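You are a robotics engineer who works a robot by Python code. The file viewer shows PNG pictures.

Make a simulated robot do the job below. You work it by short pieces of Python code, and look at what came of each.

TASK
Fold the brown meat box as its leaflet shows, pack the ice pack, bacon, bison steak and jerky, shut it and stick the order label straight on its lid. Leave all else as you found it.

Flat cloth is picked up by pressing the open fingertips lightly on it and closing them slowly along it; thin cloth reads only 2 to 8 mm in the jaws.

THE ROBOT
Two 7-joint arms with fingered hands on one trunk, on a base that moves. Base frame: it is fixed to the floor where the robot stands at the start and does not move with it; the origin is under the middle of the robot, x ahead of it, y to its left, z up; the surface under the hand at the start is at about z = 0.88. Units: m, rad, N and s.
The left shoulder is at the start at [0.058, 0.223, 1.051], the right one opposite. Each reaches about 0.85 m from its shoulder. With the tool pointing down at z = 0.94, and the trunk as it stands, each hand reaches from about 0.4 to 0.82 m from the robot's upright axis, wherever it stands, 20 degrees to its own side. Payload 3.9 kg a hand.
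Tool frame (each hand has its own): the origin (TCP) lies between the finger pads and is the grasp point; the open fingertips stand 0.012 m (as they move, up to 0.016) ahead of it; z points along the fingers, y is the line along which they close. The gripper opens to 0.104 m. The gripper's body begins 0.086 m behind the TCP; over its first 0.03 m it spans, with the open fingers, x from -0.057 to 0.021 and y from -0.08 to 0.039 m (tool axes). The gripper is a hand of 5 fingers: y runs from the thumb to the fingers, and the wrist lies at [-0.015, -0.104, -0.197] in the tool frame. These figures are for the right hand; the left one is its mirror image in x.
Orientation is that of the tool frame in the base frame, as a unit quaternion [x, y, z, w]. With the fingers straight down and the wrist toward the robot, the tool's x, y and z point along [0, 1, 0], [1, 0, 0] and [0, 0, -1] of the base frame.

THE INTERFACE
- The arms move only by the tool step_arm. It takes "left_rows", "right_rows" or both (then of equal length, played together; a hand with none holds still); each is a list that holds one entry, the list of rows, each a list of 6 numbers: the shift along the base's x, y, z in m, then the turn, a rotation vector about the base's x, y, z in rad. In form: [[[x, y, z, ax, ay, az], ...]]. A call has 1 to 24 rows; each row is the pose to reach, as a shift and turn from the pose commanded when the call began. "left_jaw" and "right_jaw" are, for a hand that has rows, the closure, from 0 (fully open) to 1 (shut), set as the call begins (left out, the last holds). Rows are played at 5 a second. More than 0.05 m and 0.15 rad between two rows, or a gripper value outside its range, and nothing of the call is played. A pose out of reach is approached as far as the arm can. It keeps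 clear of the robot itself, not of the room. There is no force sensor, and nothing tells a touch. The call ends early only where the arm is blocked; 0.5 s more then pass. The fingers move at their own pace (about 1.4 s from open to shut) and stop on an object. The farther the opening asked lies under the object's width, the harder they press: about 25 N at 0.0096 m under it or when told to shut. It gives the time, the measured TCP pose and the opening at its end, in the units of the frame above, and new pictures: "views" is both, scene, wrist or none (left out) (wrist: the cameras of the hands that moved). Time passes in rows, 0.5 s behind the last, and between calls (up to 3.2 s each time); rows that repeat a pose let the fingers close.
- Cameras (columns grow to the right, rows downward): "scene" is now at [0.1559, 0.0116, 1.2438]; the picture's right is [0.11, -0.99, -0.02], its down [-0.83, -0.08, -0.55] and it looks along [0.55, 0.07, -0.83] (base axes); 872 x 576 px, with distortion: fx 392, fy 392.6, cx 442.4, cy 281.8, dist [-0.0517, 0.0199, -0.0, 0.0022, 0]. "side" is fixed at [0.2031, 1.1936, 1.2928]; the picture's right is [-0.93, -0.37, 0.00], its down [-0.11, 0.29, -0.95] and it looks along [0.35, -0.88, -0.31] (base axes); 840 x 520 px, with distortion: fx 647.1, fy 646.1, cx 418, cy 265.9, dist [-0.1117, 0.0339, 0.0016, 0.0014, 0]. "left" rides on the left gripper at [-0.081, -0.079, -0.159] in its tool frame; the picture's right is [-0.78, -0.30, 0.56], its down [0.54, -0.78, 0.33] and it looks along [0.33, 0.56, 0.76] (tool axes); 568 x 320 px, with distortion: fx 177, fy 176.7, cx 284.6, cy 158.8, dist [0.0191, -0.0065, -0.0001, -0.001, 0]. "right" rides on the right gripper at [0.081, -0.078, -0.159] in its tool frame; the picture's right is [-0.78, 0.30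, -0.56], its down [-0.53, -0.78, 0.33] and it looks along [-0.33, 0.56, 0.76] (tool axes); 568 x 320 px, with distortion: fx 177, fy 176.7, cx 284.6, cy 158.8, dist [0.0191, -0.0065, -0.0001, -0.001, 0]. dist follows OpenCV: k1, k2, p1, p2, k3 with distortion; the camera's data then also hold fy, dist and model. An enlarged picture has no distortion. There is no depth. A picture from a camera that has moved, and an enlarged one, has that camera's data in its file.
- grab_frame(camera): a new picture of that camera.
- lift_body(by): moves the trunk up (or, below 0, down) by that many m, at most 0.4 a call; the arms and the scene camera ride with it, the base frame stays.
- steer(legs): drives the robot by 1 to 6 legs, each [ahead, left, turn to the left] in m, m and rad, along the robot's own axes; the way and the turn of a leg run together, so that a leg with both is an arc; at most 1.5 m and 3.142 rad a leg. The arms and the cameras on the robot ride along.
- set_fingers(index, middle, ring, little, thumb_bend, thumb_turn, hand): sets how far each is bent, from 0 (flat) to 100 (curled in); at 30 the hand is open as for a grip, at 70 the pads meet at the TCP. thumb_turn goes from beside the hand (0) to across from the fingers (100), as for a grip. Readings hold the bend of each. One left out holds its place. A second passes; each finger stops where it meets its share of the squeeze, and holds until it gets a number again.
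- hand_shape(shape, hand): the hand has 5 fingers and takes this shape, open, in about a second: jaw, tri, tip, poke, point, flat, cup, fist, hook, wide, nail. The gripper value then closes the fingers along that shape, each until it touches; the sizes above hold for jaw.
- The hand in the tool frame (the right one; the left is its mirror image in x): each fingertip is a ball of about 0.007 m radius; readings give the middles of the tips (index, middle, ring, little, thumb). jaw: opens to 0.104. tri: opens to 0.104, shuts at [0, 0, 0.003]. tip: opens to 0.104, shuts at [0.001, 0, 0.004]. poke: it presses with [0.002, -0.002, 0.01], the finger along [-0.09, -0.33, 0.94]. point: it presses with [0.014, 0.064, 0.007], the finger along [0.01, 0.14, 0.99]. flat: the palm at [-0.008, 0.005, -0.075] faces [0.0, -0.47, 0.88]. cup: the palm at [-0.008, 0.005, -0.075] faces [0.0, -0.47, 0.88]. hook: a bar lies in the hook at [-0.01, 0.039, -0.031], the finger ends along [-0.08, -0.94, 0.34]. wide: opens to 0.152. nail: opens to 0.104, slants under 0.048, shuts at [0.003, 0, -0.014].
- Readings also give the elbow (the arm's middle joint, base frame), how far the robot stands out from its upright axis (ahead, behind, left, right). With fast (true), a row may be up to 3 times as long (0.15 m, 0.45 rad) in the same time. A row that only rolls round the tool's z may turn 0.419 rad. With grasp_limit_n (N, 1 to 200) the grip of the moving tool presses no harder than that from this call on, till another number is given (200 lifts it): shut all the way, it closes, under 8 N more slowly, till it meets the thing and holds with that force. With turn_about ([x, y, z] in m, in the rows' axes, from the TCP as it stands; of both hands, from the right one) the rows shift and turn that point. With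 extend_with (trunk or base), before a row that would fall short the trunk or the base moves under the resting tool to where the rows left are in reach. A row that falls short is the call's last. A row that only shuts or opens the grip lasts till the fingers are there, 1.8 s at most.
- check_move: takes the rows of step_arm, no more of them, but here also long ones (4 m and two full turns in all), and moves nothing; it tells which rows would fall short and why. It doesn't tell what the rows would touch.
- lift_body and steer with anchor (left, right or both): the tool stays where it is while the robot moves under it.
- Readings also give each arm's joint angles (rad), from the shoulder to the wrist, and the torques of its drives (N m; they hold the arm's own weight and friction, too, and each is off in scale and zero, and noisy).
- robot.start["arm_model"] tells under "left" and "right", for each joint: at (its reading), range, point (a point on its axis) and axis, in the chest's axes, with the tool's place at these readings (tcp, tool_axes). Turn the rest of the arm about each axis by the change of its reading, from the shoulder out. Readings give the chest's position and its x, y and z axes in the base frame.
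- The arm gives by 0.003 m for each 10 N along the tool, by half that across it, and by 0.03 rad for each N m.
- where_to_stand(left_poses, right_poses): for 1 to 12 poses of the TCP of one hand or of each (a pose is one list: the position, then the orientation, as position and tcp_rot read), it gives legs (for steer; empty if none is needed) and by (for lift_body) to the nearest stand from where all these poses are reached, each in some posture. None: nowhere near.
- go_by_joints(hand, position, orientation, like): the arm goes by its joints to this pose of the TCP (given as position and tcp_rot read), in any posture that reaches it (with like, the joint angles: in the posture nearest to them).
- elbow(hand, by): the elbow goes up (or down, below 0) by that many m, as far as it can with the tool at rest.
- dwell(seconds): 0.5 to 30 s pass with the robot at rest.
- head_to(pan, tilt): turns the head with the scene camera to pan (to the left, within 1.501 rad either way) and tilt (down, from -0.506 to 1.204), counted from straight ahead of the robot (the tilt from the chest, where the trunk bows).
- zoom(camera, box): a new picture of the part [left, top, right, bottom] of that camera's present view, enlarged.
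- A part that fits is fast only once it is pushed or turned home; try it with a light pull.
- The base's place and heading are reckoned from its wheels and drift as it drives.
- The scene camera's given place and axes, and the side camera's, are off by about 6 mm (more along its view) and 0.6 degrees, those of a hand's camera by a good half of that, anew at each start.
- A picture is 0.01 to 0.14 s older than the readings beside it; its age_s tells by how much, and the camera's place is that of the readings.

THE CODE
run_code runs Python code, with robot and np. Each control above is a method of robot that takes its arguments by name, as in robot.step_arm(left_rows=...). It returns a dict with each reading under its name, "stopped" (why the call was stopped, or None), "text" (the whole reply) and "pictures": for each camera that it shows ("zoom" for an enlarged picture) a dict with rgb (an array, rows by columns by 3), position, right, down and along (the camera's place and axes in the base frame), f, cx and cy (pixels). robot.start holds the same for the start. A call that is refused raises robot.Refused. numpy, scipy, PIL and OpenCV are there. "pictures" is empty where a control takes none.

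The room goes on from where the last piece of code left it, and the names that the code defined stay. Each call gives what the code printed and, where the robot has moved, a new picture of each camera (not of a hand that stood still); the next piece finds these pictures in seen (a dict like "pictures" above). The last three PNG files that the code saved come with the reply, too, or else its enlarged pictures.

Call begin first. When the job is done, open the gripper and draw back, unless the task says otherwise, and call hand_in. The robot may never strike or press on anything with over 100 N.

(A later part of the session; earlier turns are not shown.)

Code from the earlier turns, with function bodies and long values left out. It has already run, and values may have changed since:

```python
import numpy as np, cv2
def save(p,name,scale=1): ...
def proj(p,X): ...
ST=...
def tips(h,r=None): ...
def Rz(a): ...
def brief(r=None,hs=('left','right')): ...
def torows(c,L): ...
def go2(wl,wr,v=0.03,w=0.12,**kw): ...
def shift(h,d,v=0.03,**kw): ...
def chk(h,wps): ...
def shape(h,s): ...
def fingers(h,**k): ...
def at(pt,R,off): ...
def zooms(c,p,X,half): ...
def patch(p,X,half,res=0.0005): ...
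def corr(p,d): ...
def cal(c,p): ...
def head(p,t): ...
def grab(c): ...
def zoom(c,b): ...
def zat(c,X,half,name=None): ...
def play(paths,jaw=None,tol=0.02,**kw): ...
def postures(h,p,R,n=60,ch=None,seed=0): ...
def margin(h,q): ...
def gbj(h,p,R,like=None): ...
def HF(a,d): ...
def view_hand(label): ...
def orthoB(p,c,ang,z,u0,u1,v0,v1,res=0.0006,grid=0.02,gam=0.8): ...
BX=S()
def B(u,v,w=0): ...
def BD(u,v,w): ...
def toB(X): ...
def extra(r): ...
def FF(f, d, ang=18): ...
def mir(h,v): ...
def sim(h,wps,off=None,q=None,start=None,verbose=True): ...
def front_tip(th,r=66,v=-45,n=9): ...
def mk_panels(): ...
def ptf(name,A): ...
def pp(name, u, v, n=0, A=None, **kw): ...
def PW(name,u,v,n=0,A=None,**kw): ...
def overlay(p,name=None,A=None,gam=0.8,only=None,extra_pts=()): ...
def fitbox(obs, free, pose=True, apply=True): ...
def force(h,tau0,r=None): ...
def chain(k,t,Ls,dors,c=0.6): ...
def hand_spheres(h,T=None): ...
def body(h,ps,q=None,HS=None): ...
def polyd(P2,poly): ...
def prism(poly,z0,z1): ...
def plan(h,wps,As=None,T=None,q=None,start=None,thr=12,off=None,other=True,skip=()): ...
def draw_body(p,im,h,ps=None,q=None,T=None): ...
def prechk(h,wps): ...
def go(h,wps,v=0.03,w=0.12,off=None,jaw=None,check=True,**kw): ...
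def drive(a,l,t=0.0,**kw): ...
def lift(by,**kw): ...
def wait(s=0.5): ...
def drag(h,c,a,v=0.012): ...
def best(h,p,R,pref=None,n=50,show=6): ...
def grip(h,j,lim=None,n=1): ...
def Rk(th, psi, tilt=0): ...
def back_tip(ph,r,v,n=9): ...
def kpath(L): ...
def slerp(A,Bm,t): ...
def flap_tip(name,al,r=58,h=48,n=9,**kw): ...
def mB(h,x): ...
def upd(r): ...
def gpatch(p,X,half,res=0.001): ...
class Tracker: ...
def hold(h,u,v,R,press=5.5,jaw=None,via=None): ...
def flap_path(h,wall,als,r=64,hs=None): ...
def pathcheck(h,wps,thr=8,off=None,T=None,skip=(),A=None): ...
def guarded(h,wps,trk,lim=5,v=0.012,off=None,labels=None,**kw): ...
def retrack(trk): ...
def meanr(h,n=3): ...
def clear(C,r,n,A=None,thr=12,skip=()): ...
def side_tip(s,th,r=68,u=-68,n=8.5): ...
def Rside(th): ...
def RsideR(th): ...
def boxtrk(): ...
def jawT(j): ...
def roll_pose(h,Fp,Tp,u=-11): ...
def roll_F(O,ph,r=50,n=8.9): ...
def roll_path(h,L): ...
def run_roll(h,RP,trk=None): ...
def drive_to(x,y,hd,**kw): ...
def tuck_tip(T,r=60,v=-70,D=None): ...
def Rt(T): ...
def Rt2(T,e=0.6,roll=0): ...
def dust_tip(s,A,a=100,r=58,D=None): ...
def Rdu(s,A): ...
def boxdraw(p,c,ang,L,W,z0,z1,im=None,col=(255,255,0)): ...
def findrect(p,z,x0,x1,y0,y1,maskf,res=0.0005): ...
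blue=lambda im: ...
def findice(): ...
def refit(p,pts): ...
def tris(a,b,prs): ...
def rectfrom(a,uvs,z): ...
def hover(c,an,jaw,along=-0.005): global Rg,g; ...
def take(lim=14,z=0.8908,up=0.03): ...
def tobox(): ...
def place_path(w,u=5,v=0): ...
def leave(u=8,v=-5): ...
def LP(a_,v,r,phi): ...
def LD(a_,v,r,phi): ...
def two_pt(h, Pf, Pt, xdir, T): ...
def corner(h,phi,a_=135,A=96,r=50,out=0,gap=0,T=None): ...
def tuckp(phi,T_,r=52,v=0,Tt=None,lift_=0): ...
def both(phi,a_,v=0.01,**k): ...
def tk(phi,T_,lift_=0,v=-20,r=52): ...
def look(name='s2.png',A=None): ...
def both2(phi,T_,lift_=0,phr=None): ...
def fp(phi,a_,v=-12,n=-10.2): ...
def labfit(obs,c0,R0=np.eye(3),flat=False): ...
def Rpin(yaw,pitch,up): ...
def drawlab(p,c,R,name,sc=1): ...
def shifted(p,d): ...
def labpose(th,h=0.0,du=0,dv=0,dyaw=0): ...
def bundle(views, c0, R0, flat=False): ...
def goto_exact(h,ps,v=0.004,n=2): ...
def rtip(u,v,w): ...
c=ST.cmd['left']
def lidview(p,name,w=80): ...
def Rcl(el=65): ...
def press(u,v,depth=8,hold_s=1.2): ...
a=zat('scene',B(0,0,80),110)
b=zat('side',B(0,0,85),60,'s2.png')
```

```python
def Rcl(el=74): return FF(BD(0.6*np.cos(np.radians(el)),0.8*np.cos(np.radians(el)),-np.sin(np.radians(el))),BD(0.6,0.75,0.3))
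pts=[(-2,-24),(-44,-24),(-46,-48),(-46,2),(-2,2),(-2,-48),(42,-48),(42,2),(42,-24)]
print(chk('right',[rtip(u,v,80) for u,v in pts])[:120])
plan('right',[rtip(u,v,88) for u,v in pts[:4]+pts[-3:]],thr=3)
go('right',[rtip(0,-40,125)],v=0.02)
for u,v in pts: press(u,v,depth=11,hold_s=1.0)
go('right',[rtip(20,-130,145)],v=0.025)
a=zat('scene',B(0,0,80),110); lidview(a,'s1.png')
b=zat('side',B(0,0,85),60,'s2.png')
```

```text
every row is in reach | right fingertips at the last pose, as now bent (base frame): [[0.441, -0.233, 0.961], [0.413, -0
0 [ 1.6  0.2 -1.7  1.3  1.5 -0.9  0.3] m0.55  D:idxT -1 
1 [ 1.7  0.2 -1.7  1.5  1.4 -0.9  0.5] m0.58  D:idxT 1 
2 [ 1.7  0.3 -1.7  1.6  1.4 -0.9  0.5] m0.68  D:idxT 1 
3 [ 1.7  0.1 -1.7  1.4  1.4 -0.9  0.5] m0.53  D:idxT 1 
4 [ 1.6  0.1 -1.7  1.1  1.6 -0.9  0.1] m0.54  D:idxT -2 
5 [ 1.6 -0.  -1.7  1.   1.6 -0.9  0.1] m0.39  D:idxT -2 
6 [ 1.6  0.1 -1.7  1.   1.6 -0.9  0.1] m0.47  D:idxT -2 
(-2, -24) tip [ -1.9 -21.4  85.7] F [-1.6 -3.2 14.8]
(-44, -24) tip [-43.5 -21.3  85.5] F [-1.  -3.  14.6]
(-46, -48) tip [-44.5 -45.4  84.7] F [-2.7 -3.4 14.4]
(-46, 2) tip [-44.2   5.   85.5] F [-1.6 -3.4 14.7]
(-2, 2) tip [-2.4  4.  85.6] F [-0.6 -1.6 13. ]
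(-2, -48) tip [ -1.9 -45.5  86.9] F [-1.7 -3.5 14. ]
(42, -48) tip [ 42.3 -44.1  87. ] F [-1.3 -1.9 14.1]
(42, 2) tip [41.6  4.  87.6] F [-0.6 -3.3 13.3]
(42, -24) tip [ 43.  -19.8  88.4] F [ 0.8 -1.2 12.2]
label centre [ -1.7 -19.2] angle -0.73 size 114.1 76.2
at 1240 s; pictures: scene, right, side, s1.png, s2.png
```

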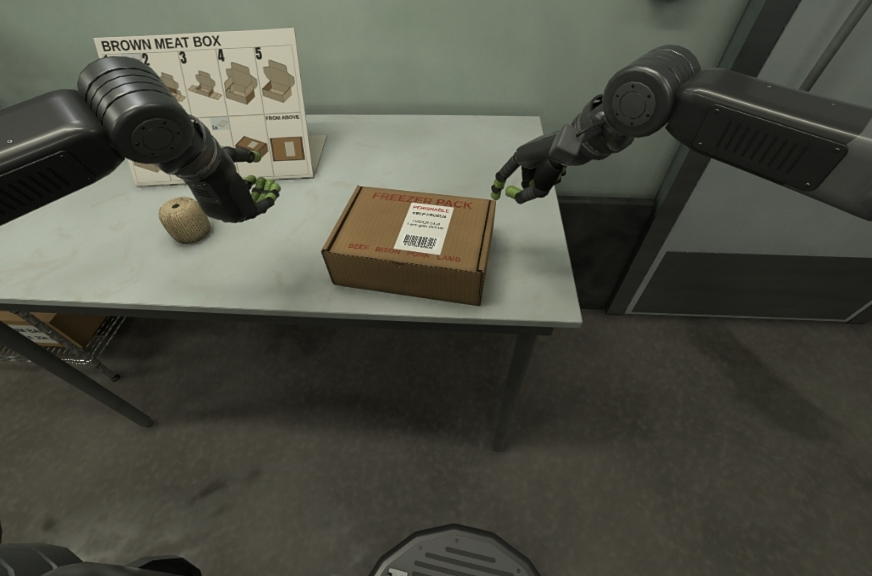

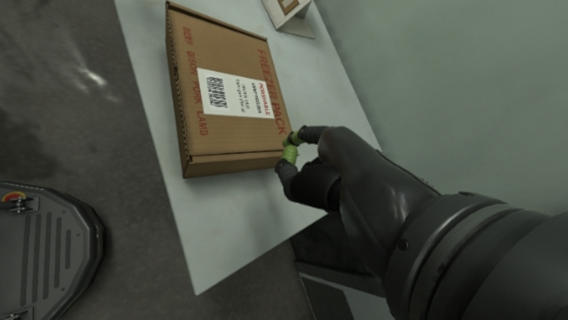

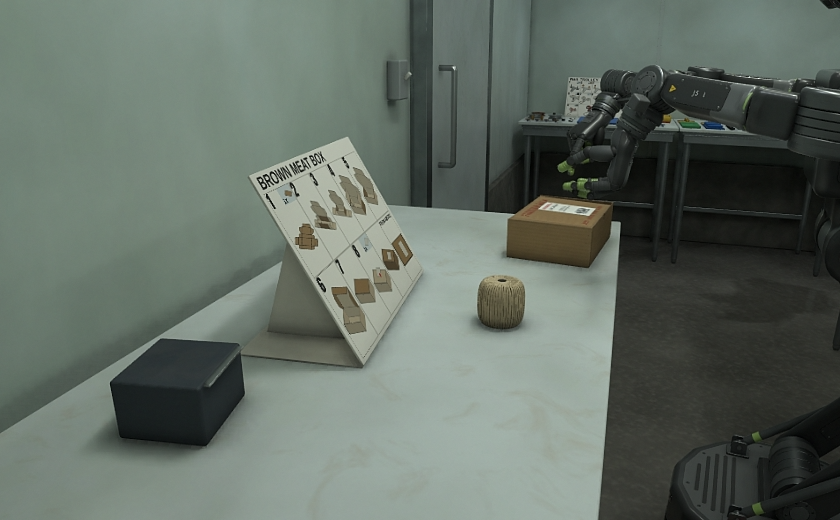

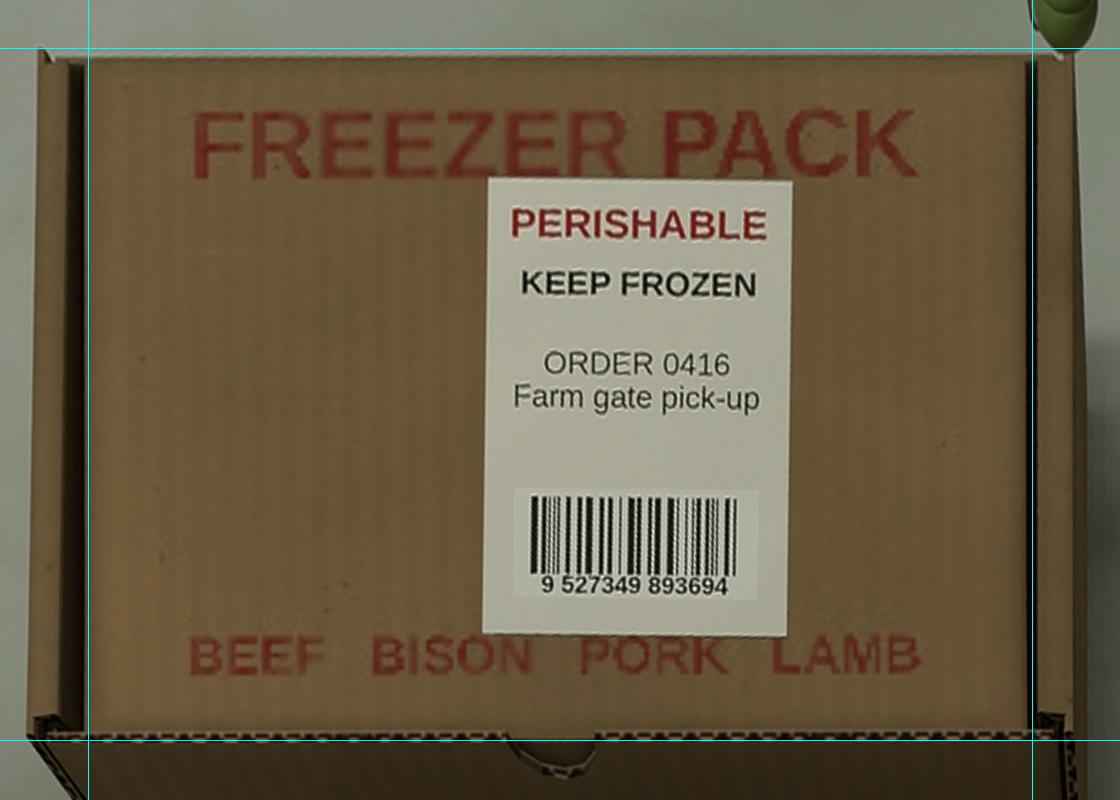

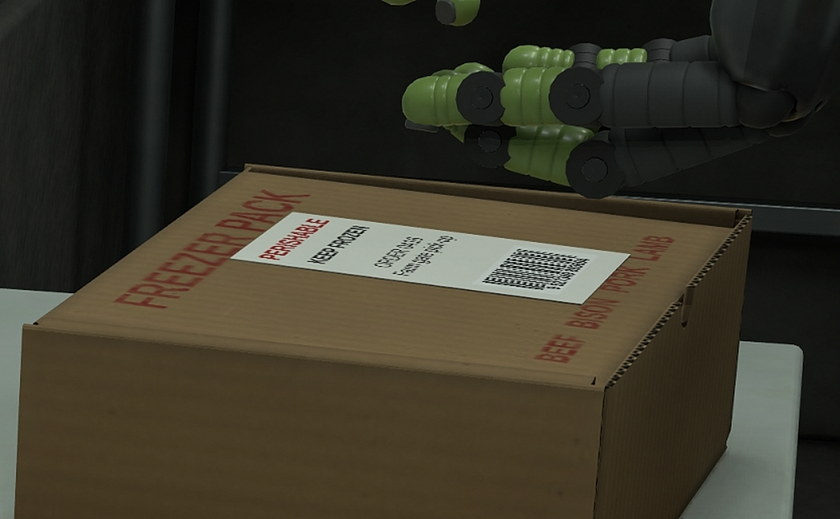

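```python
print(brief())
import inspect
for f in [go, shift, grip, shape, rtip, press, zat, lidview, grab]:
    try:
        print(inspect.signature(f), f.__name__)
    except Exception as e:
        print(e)
for h in ['left','right']:
    p,R=ST.cmd[h]
    print(h, np.round(p,3), toB(p))
    print(np.round(R,2) if not hasattr(R,'as_matrix') else np.round(R.as_matrix(),2))
from PIL import Image
a=robot.grab_frame(camera='scene')['pictures']['scene']
b=robot.grab_frame(camera='side')['pictures']['side']
Image.fromarray(a['rgb']).save('/tmp/s1.png'); Image.fromarray(b['rgb']).save('/tmp/s2.png')
```

```text
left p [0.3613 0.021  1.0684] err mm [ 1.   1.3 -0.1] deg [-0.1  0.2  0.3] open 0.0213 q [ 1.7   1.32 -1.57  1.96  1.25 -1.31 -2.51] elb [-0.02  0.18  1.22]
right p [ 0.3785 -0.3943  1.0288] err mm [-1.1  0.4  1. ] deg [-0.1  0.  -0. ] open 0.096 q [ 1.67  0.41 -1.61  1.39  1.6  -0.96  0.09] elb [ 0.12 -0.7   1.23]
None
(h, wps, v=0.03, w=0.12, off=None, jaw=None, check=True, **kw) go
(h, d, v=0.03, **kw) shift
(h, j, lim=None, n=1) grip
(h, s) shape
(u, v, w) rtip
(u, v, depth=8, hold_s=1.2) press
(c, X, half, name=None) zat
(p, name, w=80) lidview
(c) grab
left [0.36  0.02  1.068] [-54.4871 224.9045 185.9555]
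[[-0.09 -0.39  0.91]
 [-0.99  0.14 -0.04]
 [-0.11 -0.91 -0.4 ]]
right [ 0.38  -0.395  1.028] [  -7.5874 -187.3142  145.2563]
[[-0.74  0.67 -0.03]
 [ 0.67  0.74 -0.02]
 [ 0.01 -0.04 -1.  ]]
at 1240 s; pictures: s1.png, s2.png
```

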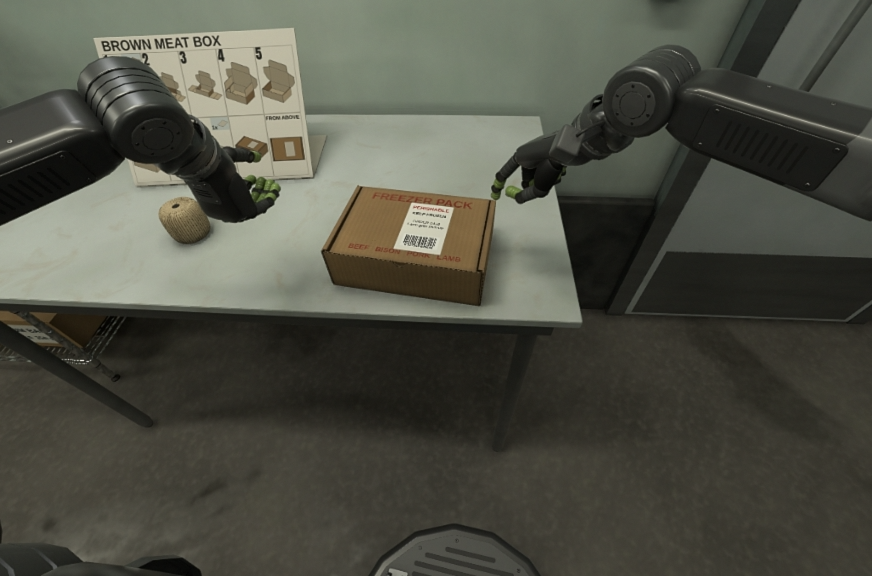

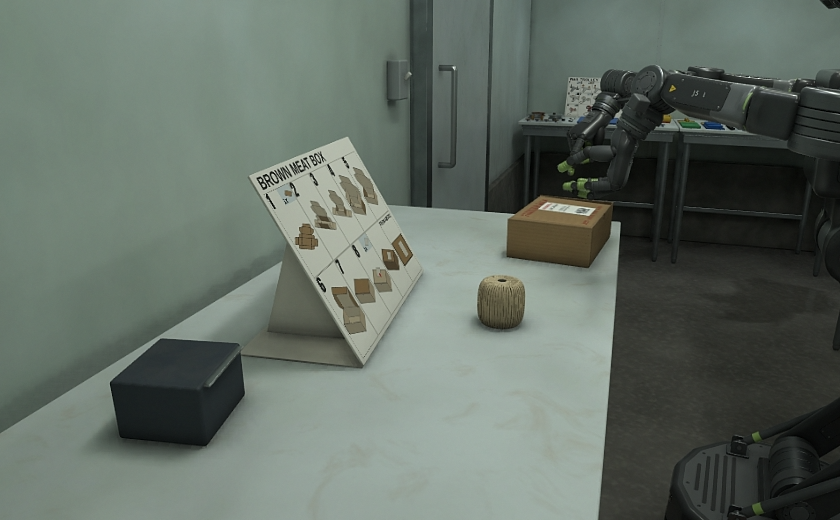

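```python
shift('right',[-0.04,-0.06,0.06],v=0.04)
shift('left',[-0.03,0.02,0.07],v=0.04)
print(brief())
shape('right','jaw'); grip('right',0)
shape('left','jaw'); grip('left',0)
print(brief())
```

```text
left p [0.3322 0.04   1.1369] err mm [ 1.9  0.3 -1.6] deg [-0.1  0.2  0.3] open 0.0213 q [ 1.76  1.39 -1.42  1.99  1.37 -1.48 -2.6 ] elb [-0.04  0.19  1.23]
right p [ 0.3412 -0.4536  1.0898] err mm [1.6 1.1 2. ] deg [-0.1  0.   0.1] open 0.096 q [ 1.77  0.61 -1.57  1.58  1.68 -1.06  0.08] elb [ 0.08 -0.76  1.26]
None
grip right 0.0975 [30.0, 30.0, 30.0, 34.0, 35.0, 98.0]
grip left 0.0963 [31.0, 30.0, 30.0, 33.0, 33.0, 97.0]
left p [0.3319 0.04   1.1367] err mm [ 1.6  0.3 -1.8] deg [-0.1  0.2  0.3] open 0.0963 q [ 1.76  1.39 -1.42  1.99  1.37 -1.48 -2.6 ] elb [-0.04  0.19  1.23]
right p [ 0.3408 -0.4534  1.09  ] err mm [1.2 1.3 2.2] deg [-0.1  0.   0.1] open 0.0974 q [ 1.77  0.61 -1.57  1.58  1.68 -1.06  0.08] elb [ 0.08 -0.76  1.26]
None
at 1246 s; pictures: scene, right, left, side
```

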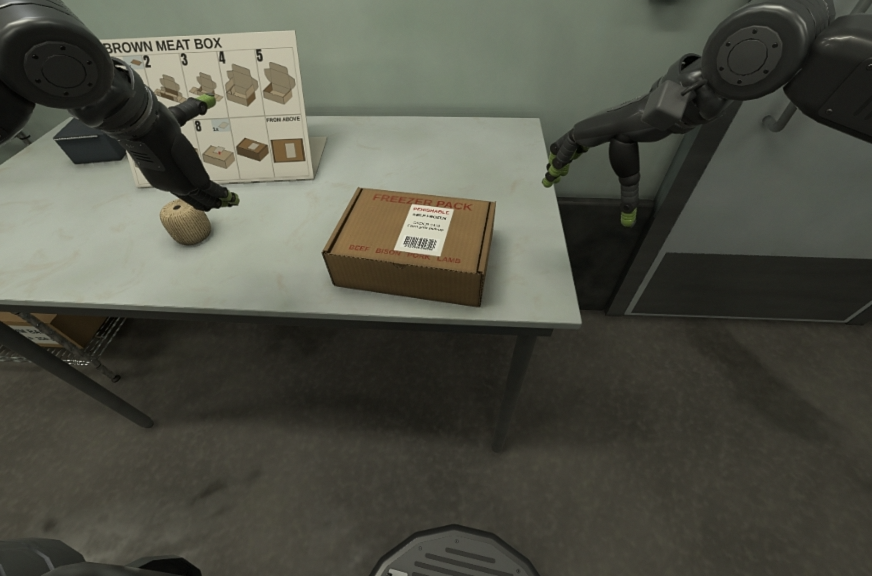

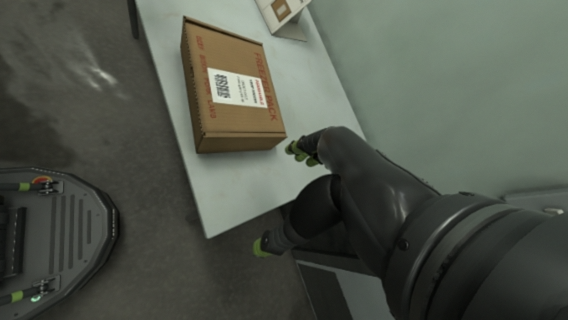

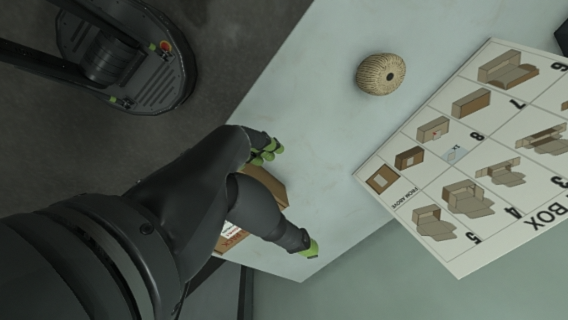

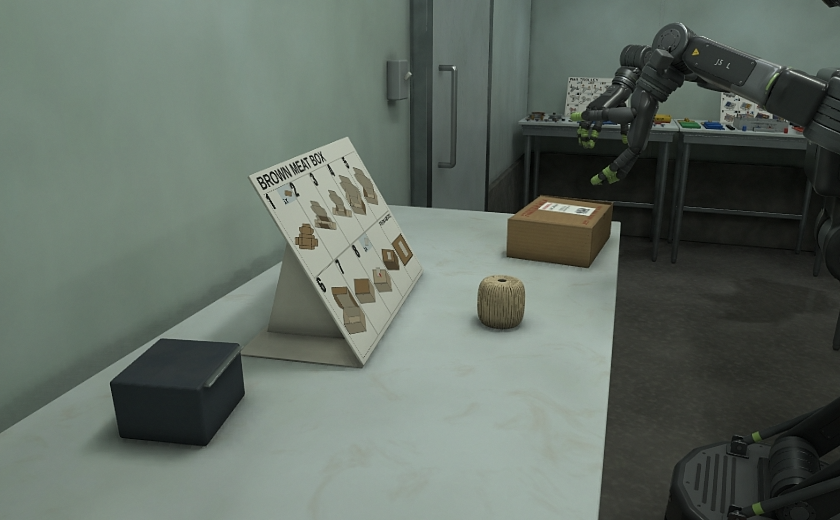

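```python
robot.dwell(seconds=5)
z1=robot.zoom(camera='scene',box=[300,160,520,320])['pictures']['zoom']
z2=robot.zoom(camera='scene',box=[190,105,320,190])['pictures']['zoom']
z3=robot.zoom(camera='side',box=[490,180,630,280])['pictures']['zoom']
Image.fromarray(z1['rgb']).save('/tmp/f1.png');Image.fromarray(z2['rgb']).save('/tmp/f2.png');Image.fromarray(z3['rgb']).save('/tmp/f3.png')
```

```text
at 1254 s; pictures: scene, side, f1.png, f2.png, f3.png
```

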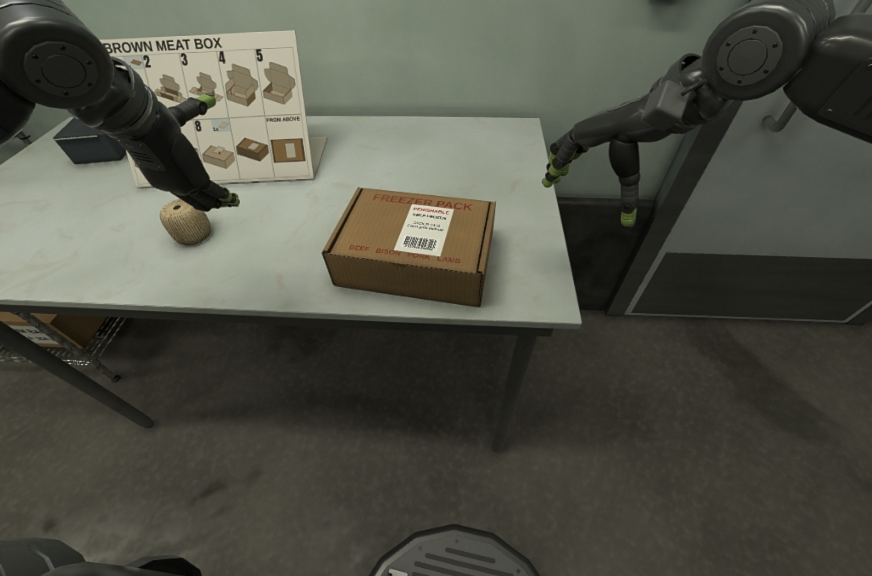

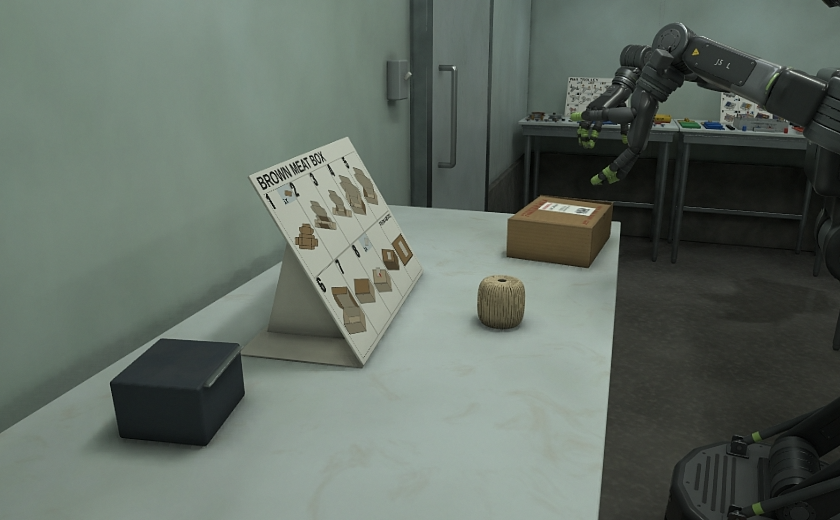

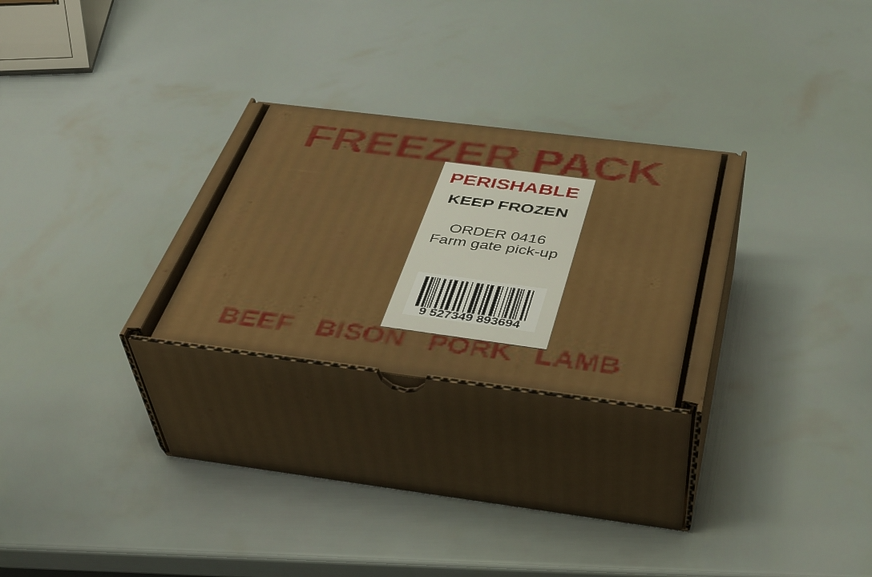

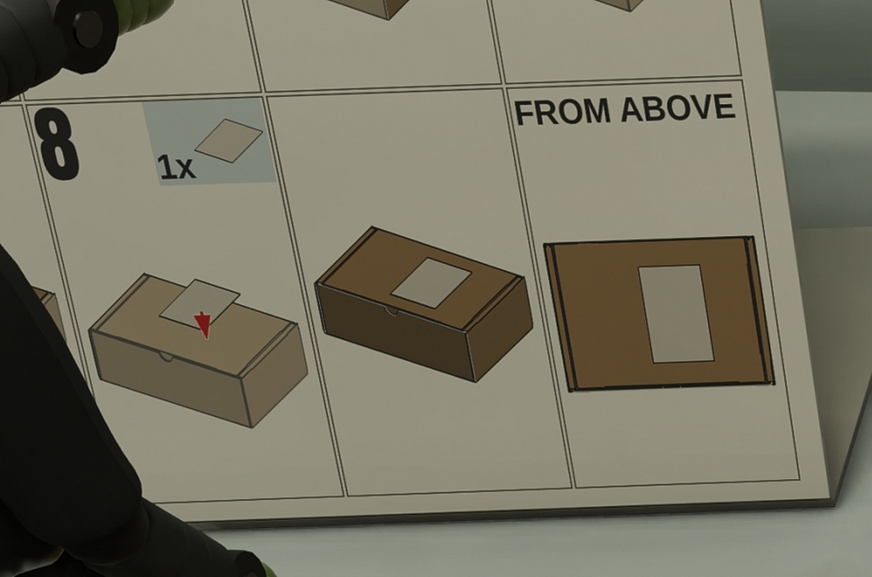

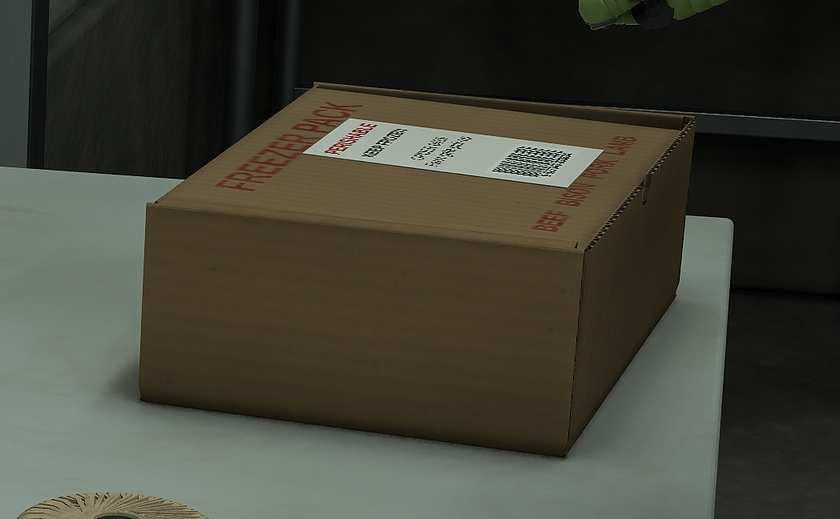

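Request:
hand_in()

```text
Handed in.
```

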